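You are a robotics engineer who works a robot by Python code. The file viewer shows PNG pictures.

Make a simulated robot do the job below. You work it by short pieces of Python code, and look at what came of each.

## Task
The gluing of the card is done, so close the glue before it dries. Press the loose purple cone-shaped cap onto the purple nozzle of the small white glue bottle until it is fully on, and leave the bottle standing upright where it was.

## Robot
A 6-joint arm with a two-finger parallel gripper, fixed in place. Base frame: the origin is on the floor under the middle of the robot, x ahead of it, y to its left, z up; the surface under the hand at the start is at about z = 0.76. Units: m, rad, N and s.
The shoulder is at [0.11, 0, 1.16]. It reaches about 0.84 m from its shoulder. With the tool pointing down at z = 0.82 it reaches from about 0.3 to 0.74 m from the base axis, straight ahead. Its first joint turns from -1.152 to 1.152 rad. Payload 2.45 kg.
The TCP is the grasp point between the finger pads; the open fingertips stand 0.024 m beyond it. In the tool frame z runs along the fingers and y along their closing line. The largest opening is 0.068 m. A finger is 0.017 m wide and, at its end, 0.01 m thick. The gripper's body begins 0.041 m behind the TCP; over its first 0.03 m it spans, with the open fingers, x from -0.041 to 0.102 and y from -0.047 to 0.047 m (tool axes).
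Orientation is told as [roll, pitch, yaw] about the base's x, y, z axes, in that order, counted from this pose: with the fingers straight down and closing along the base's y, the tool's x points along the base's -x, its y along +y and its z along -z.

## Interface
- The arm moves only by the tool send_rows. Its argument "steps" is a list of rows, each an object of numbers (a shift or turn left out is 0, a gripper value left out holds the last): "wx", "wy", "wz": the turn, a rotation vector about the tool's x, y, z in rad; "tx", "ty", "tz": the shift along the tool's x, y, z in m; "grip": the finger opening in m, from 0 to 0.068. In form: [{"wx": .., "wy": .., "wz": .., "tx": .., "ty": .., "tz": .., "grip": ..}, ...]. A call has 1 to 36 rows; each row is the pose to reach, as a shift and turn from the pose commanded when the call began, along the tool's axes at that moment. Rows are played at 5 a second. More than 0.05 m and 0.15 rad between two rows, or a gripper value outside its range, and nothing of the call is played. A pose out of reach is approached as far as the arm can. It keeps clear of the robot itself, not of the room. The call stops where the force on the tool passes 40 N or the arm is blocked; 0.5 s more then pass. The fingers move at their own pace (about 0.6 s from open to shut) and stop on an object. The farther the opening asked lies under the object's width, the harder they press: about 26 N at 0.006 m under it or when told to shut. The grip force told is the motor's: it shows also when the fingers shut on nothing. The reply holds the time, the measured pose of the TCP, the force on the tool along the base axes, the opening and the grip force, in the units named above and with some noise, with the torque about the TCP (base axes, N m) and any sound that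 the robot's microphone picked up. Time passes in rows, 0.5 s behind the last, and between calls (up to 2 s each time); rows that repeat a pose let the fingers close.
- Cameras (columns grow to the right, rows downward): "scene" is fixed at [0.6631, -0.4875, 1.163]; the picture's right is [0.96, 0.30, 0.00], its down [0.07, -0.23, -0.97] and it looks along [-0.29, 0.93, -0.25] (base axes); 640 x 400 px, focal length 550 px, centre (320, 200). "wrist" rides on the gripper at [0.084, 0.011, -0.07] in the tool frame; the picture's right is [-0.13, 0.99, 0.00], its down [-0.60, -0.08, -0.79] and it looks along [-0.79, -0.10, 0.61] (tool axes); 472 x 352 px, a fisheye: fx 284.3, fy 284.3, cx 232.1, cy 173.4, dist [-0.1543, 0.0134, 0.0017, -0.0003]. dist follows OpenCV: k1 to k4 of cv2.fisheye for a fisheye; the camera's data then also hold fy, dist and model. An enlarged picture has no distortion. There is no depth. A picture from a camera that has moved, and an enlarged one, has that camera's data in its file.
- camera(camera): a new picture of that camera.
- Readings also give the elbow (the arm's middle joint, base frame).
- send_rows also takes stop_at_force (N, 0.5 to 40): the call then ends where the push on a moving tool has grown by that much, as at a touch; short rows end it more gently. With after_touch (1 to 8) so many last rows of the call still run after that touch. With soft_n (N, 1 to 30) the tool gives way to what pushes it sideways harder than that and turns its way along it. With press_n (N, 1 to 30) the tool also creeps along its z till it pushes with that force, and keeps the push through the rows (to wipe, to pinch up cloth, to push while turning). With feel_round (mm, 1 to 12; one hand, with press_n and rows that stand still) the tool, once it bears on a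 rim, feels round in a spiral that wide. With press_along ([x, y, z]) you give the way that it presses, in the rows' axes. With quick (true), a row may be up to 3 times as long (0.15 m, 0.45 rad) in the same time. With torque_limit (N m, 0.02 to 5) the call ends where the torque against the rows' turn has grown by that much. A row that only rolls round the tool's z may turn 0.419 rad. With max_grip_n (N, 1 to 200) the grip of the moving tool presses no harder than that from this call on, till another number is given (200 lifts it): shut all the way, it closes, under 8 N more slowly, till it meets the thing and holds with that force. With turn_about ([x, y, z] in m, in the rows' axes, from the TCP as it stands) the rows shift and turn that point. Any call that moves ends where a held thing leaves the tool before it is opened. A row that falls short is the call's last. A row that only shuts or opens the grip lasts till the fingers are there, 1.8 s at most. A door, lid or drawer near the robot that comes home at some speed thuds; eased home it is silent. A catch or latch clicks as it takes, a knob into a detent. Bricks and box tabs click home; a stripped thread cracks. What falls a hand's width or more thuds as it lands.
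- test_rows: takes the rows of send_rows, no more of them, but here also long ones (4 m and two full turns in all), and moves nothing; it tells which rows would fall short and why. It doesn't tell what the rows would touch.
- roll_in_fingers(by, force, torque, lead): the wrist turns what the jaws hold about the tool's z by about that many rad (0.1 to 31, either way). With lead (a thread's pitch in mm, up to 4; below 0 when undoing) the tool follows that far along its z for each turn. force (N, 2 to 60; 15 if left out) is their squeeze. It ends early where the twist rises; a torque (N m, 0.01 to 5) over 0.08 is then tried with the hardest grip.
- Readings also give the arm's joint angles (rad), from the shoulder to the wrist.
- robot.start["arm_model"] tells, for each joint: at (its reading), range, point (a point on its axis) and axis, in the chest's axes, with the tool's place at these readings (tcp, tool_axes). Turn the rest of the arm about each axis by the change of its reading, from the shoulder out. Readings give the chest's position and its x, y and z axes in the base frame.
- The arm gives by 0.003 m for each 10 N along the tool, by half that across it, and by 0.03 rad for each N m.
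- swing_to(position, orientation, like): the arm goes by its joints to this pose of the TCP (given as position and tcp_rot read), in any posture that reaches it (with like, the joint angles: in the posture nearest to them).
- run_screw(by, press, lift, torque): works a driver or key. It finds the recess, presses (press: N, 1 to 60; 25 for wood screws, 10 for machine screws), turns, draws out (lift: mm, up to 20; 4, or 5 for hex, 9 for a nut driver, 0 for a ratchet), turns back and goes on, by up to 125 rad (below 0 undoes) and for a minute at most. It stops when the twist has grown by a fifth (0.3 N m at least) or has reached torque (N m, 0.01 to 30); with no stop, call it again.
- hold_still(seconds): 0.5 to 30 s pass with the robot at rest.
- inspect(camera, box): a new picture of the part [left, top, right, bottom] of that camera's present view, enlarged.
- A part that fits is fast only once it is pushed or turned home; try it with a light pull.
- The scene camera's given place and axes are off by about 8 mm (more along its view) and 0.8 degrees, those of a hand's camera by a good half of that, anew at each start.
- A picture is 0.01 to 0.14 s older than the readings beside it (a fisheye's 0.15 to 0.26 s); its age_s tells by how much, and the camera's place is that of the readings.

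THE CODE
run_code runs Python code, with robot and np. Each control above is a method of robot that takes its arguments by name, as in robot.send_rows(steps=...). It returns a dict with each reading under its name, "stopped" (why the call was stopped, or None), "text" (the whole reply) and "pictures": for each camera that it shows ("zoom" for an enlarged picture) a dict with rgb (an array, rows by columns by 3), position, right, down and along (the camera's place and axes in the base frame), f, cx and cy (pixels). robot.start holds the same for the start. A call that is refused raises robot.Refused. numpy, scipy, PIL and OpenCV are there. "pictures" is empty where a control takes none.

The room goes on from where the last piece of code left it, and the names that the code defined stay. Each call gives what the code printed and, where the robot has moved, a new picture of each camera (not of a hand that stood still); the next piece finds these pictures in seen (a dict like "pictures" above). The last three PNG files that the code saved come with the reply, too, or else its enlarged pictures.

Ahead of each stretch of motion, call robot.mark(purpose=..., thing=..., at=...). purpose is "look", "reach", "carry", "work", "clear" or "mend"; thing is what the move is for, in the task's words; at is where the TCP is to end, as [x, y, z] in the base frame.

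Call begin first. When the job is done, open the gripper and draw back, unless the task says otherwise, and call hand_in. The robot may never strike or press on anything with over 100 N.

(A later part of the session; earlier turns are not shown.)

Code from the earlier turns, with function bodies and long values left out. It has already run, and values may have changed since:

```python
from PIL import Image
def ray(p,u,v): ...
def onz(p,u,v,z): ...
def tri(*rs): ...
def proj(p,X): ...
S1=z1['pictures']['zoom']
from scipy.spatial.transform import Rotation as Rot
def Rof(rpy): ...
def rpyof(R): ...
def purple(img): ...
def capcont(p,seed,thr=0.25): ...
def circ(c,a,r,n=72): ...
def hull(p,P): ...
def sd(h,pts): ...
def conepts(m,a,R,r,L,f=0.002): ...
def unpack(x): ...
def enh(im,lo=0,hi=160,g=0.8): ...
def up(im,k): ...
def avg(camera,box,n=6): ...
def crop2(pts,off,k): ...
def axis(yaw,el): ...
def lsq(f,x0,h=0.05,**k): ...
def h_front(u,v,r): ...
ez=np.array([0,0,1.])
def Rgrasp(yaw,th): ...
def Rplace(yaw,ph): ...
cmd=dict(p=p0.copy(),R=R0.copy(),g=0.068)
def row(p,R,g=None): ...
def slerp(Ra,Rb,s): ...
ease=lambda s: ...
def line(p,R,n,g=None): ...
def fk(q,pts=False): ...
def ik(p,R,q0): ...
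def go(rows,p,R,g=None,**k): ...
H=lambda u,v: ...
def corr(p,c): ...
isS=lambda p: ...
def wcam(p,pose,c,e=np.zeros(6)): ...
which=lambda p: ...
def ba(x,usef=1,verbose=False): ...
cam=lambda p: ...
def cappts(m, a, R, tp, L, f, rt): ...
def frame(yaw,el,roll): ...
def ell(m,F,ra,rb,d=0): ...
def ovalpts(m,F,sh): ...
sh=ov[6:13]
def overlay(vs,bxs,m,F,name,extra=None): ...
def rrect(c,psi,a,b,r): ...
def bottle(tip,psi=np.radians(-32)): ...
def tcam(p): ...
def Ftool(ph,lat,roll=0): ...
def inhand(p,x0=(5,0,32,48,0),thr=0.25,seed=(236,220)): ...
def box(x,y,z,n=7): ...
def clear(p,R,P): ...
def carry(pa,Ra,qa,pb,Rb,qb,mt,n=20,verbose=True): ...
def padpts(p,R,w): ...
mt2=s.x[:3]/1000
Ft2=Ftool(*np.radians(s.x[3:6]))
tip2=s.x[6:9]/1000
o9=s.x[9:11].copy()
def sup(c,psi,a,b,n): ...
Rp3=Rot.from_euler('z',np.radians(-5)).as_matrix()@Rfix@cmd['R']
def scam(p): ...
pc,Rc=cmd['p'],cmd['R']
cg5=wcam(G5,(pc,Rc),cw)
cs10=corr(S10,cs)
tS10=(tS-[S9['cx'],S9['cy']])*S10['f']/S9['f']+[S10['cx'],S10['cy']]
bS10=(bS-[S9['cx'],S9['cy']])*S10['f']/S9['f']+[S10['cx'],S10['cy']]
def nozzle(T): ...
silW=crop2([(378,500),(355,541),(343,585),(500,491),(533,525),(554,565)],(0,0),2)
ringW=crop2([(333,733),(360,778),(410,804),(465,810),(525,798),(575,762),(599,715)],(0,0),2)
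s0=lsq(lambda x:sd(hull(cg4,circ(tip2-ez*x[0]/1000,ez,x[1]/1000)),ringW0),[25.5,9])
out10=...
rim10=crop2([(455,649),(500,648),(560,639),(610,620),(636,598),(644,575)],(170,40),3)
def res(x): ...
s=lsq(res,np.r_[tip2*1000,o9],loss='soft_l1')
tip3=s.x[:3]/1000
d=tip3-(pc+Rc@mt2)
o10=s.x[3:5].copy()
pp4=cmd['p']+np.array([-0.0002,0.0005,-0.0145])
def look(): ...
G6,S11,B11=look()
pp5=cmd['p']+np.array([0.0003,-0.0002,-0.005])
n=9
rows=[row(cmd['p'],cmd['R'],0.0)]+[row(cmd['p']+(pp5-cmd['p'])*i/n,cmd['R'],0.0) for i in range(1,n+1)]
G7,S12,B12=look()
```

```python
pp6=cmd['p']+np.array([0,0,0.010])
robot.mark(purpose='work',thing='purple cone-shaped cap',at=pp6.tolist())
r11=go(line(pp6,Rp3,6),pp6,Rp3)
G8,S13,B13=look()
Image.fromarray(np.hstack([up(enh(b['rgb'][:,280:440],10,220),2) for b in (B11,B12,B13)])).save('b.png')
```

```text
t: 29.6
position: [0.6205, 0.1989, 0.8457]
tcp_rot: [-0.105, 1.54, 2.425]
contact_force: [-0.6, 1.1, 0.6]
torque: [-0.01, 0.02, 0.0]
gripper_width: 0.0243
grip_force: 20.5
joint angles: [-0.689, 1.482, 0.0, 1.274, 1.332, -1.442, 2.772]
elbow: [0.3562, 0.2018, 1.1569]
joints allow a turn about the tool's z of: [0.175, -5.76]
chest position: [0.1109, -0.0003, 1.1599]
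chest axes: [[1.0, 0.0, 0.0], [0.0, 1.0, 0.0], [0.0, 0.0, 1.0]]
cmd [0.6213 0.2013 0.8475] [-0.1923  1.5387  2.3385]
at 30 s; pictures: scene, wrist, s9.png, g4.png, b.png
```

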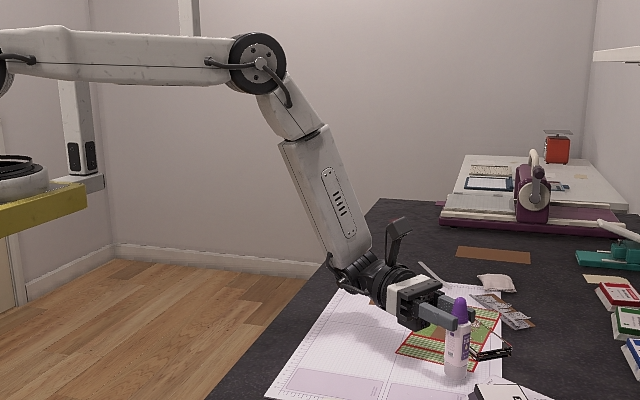

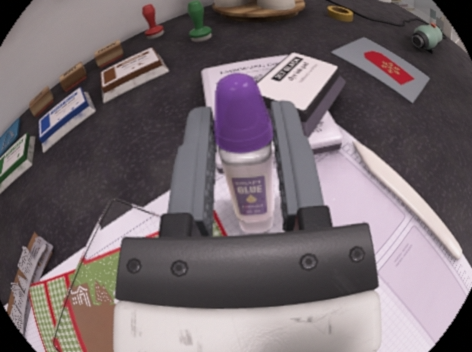

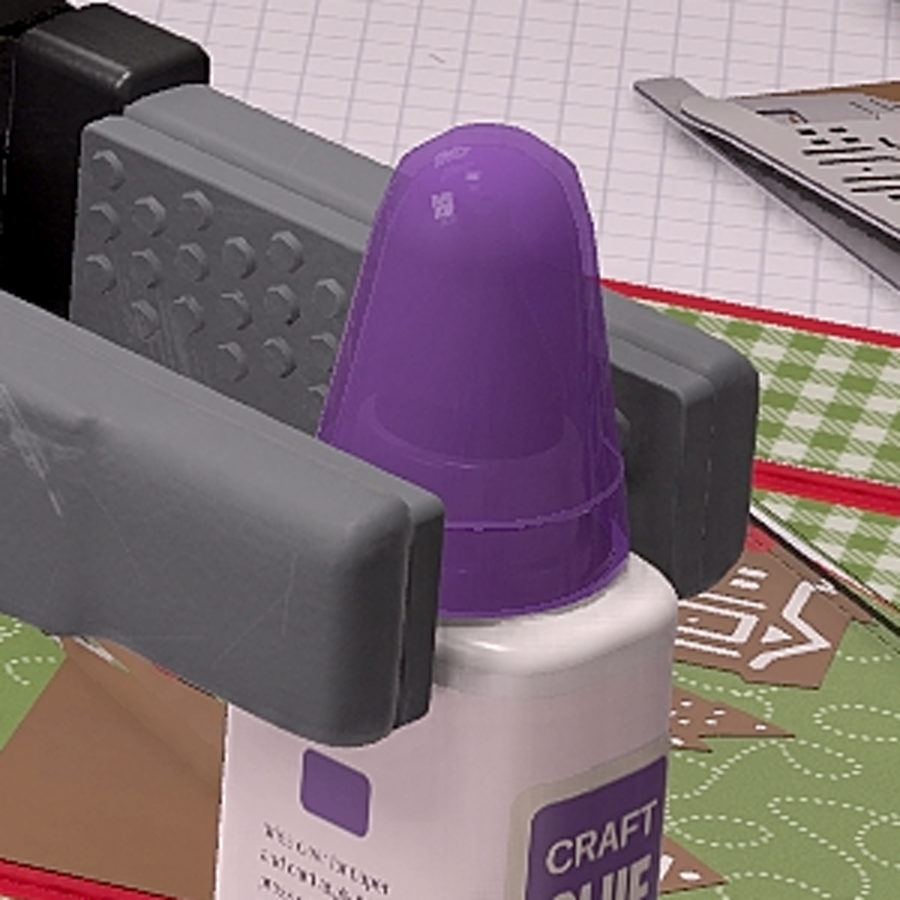

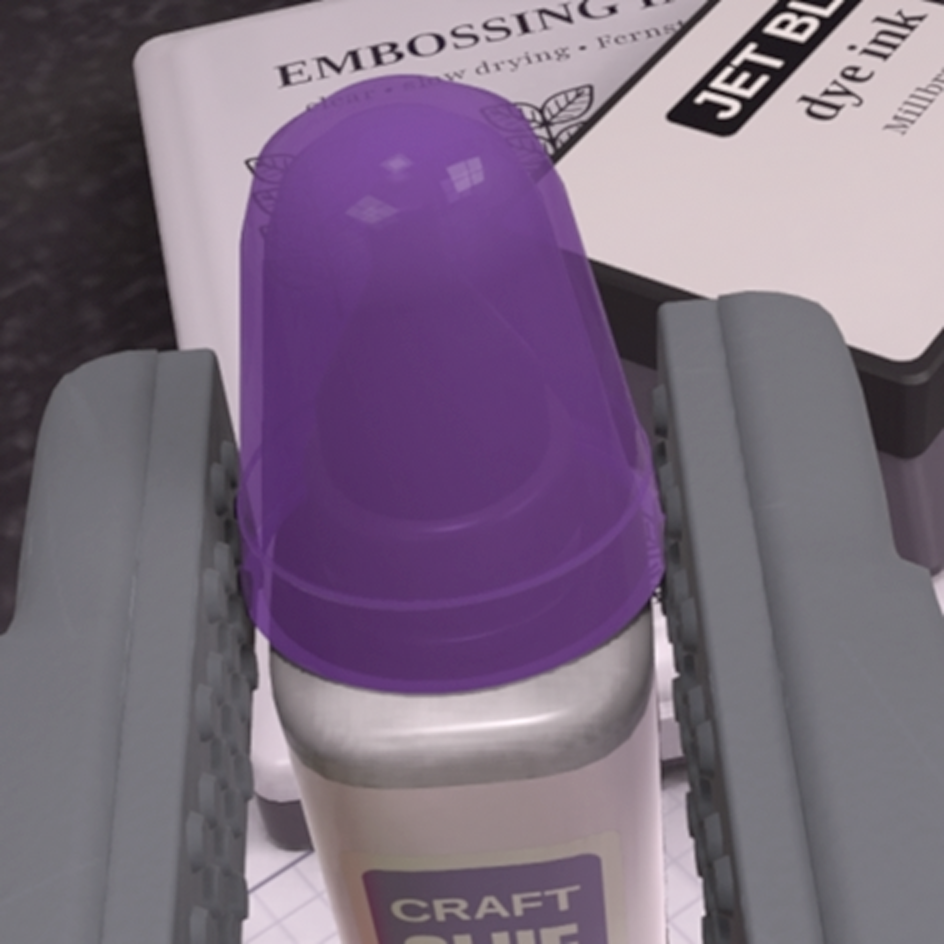

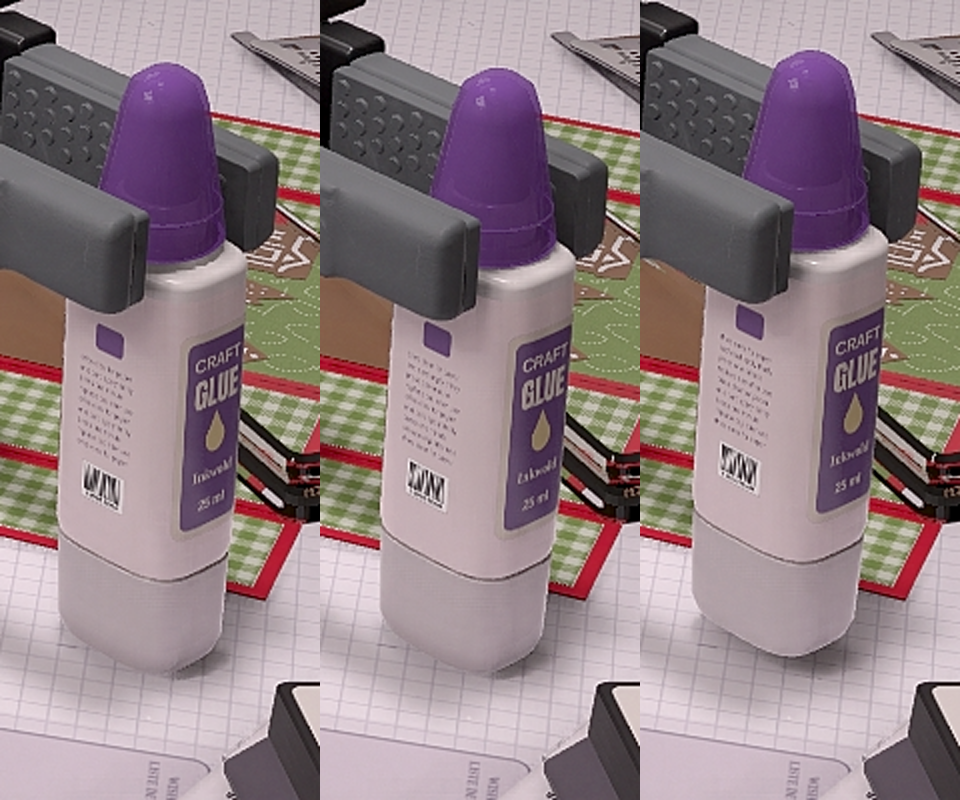

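```python
Rp4=Rp3@Rot.from_rotvec([0,0,0.022]).as_matrix();pp7=cmd['p']+np.array([0.0002,0,-0.0045])
robot.mark(purpose='carry',thing='small white glue bottle',at=pp7.tolist())
r12=go(line(pp7,Rp4,5),pp7,Rp4)
G9,S14,B14=look()
Image.fromarray(np.hstack([up(enh(b['rgb'][:,280:440],10,220),2) for b in (B11,B13,B14)])).save('b.png')
```

```text
t: 30.9
position: [0.6202, 0.1991, 0.8425]
tcp_rot: [-0.844, 1.533, 1.684]
contact_force: [-0.4, 0.6, -0.3]
torque: [-0.01, -0.01, -0.03]
gripper_width: 0.0243
grip_force: 20.4
joint angles: [-0.689, 1.499, 0.0, 1.258, 1.33, -1.449, 2.794]
elbow: [0.3548, 0.2016, 1.1541]
joints allow a turn about the tool's z of: [0.175, -5.76]
chest position: [0.1109, -0.0003, 1.1599]
chest axes: [[1.0, 0.0, 0.0], [0.0, 1.0, 0.0], [0.0, 0.0, 1.0]]
cmd [0.6215 0.2013 0.843 ] [-0.729   1.5286  1.8015]
at 31 s; pictures: scene, wrist, s9.png, g4.png, b.png
```

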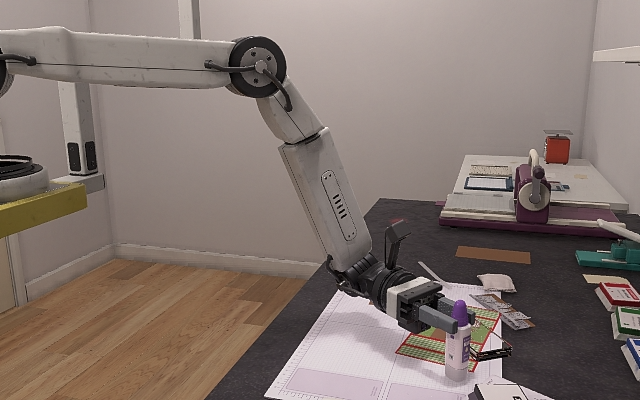

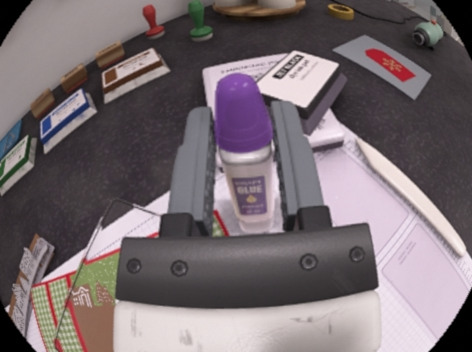

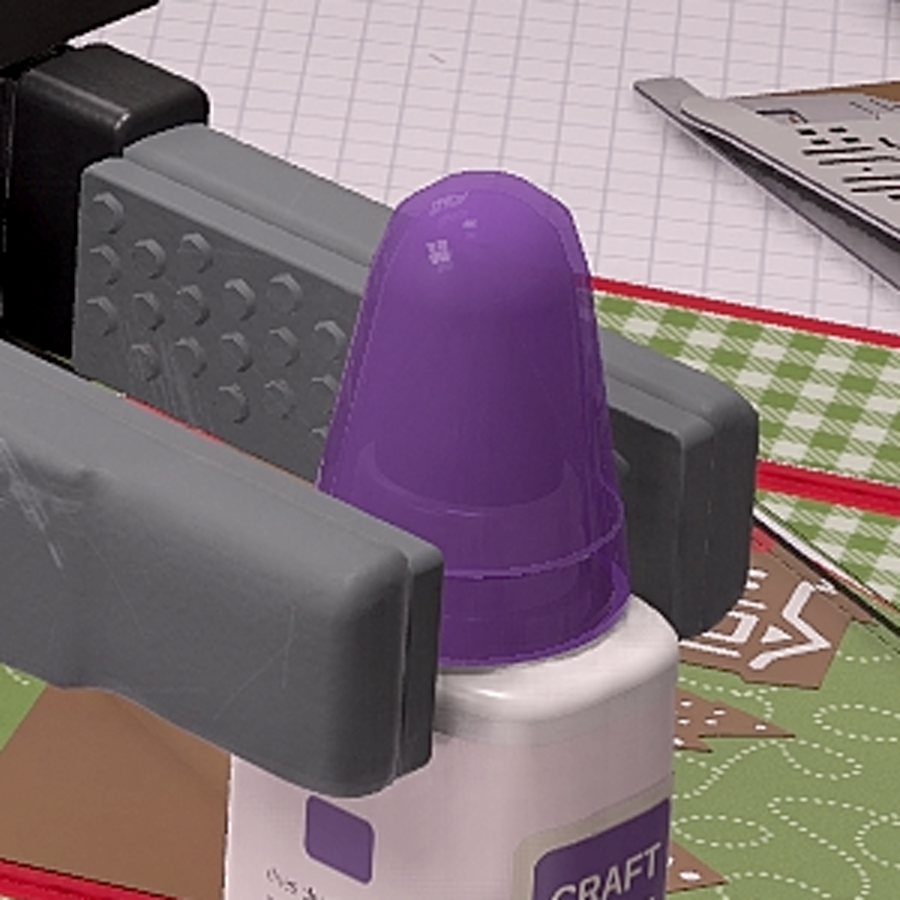

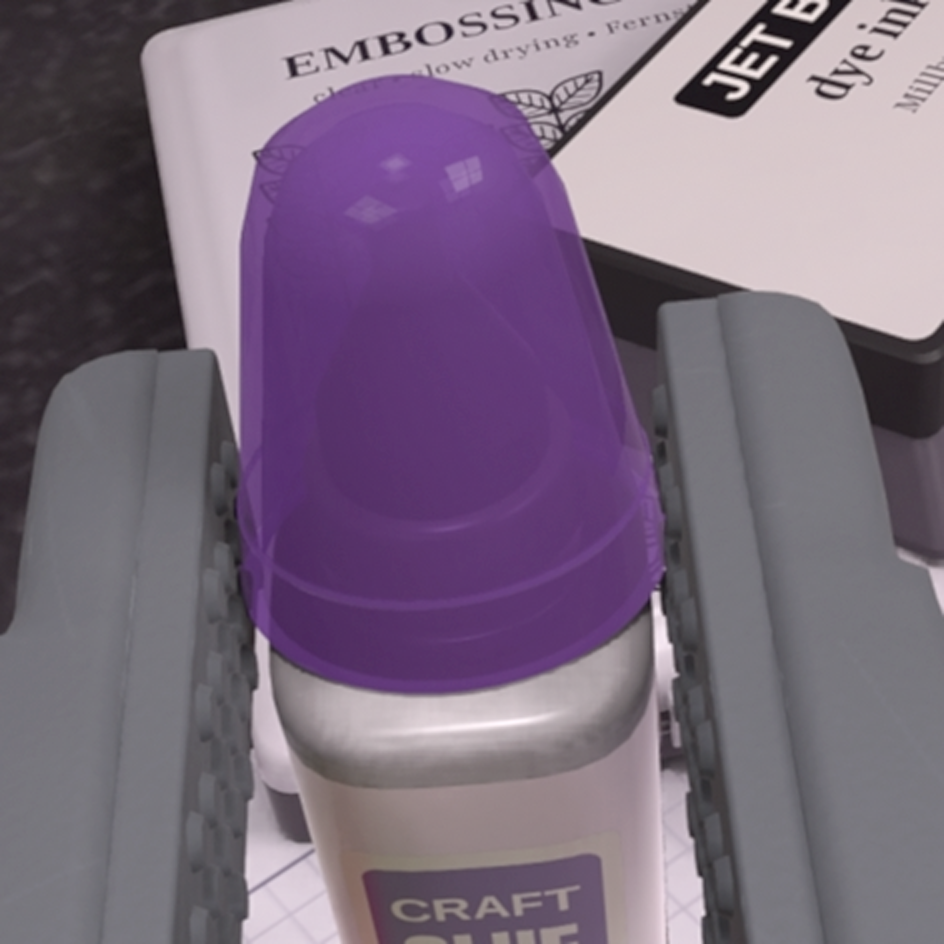

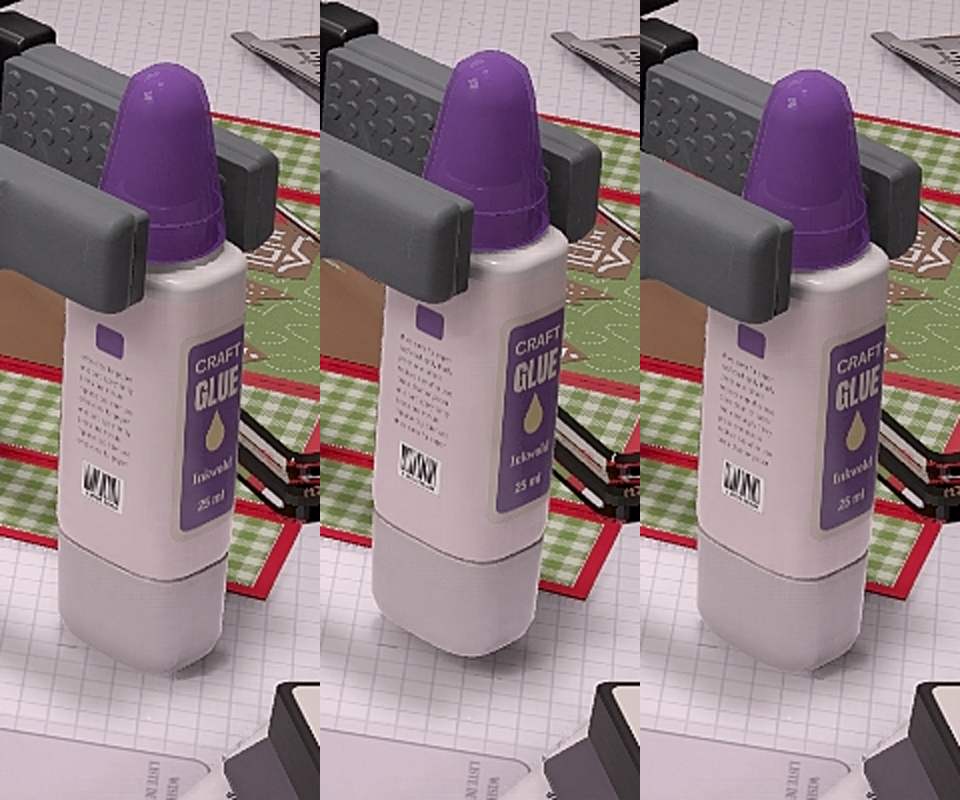

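```python
back=-cmd['R'][:,2].copy();back[2]=0
pe=cmd['p']+0.075*back+0.08*ez;n=9
rows=[row(cmd['p'],cmd['R'],0.05)]+[row(cmd['p']+0.075*back*ease(i/n)+0.08*ez*ease(i/n)**1.4,cmd['R'],0.068) for i in range(1,n+1)]
t=robot.test_rows(steps=rows)['text'];print(t)
if t.startswith('every row'):
    robot.mark(purpose='clear',thing='small white glue bottle',at=pe.tolist())
    r13=go(rows,pe,Rp4,0.068)
    E1=avg('scene',[405,285,512,352],2);E2=avg('scene',[360,300,520,400],2)
    Image.fromarray(up(enh(E1['rgb'][30:330,170:470],10,200),3)).save('s9.png')
    Image.fromarray(np.hstack([S1['rgb'],E2['rgb']])).save('b.png')
```

```text
every row is in reach
t: 33.5
position: [0.5589, 0.2419, 0.9229]
tcp_rot: [-0.819, 1.527, 1.711]
contact_force: [-0.9, -0.4, -0.7]
torque: [0.02, 0.0, -0.03]
gripper_width: 0.0679
grip_force: 0.1
joint angles: [-0.846, 1.23, 0.0, 1.539, 1.477, -1.503, 2.805]
elbow: [0.3134, 0.2311, 1.2425]
joints allow a turn about the tool's z of: [0.175, -5.76]
chest position: [0.1109, -0.0003, 1.1599]
chest axes: [[1.0, 0.0, 0.0], [0.0, 1.0, 0.0], [0.0, 0.0, 1.0]]
cmd [0.5601 0.2443 0.923 ] [-0.729   1.5286  1.8015]
at 34 s; pictures: scene, wrist, s9.png, b.png
```

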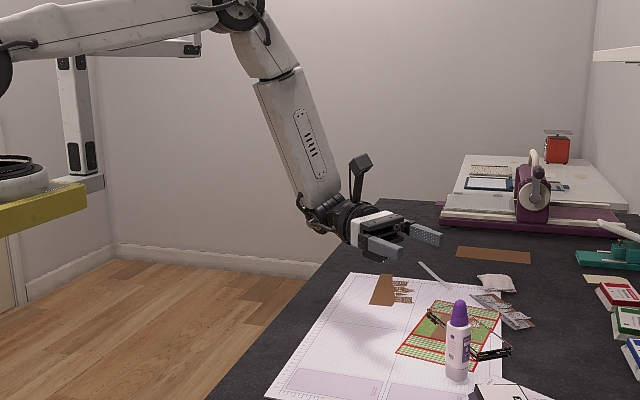

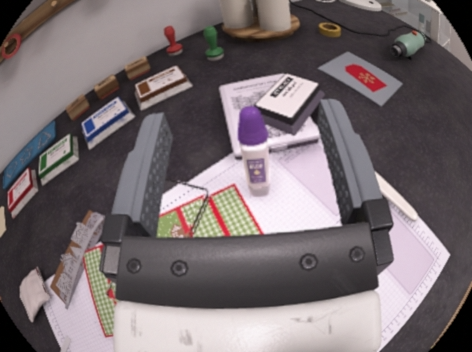

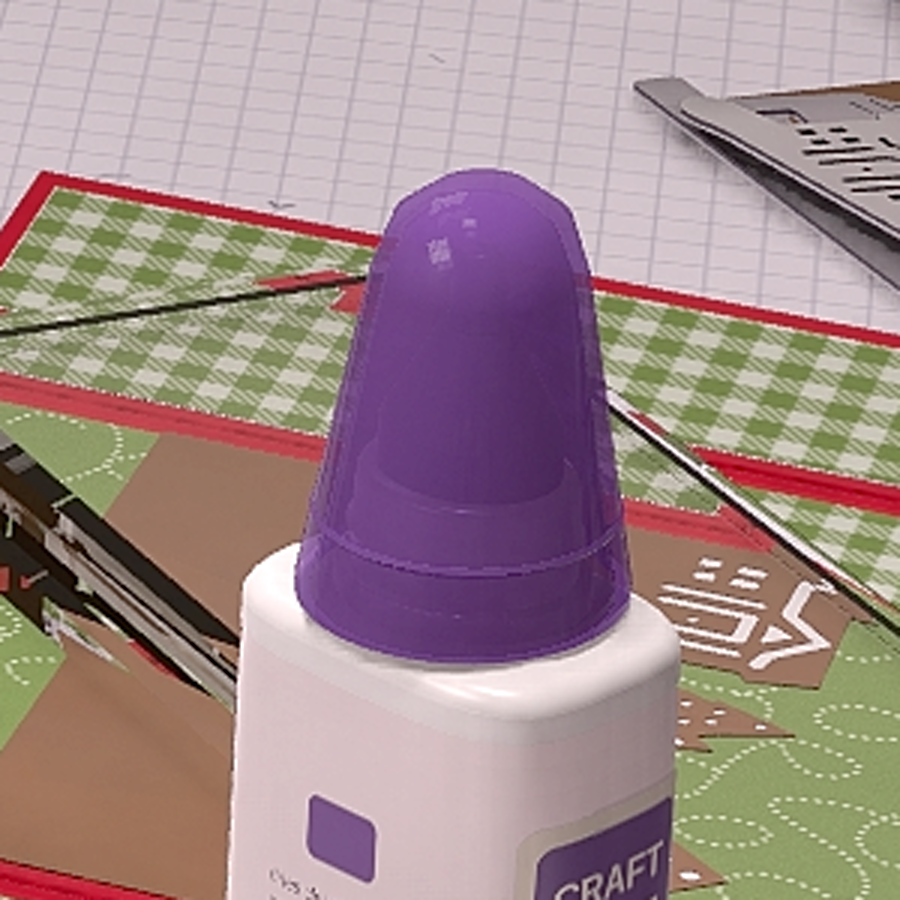

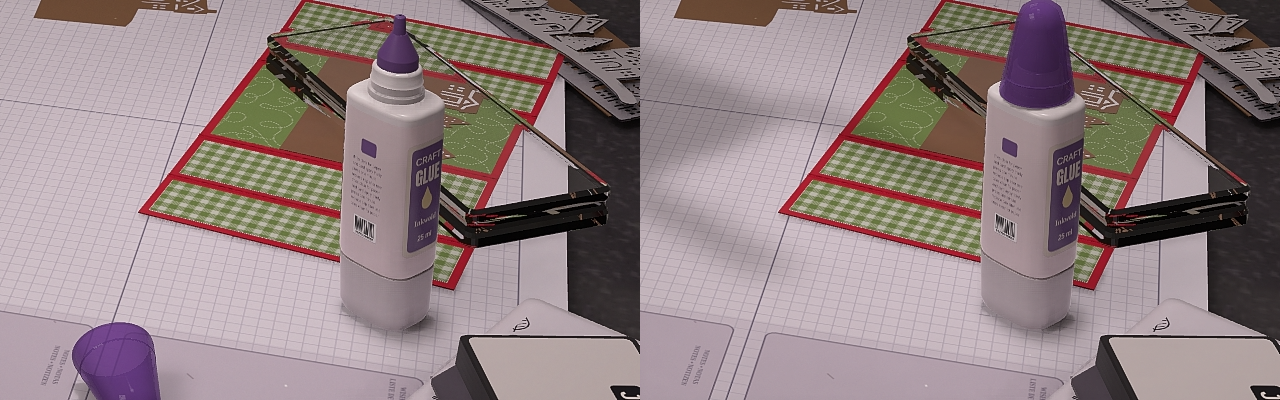

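Request:
hand_in()

```text
Handed in.
```

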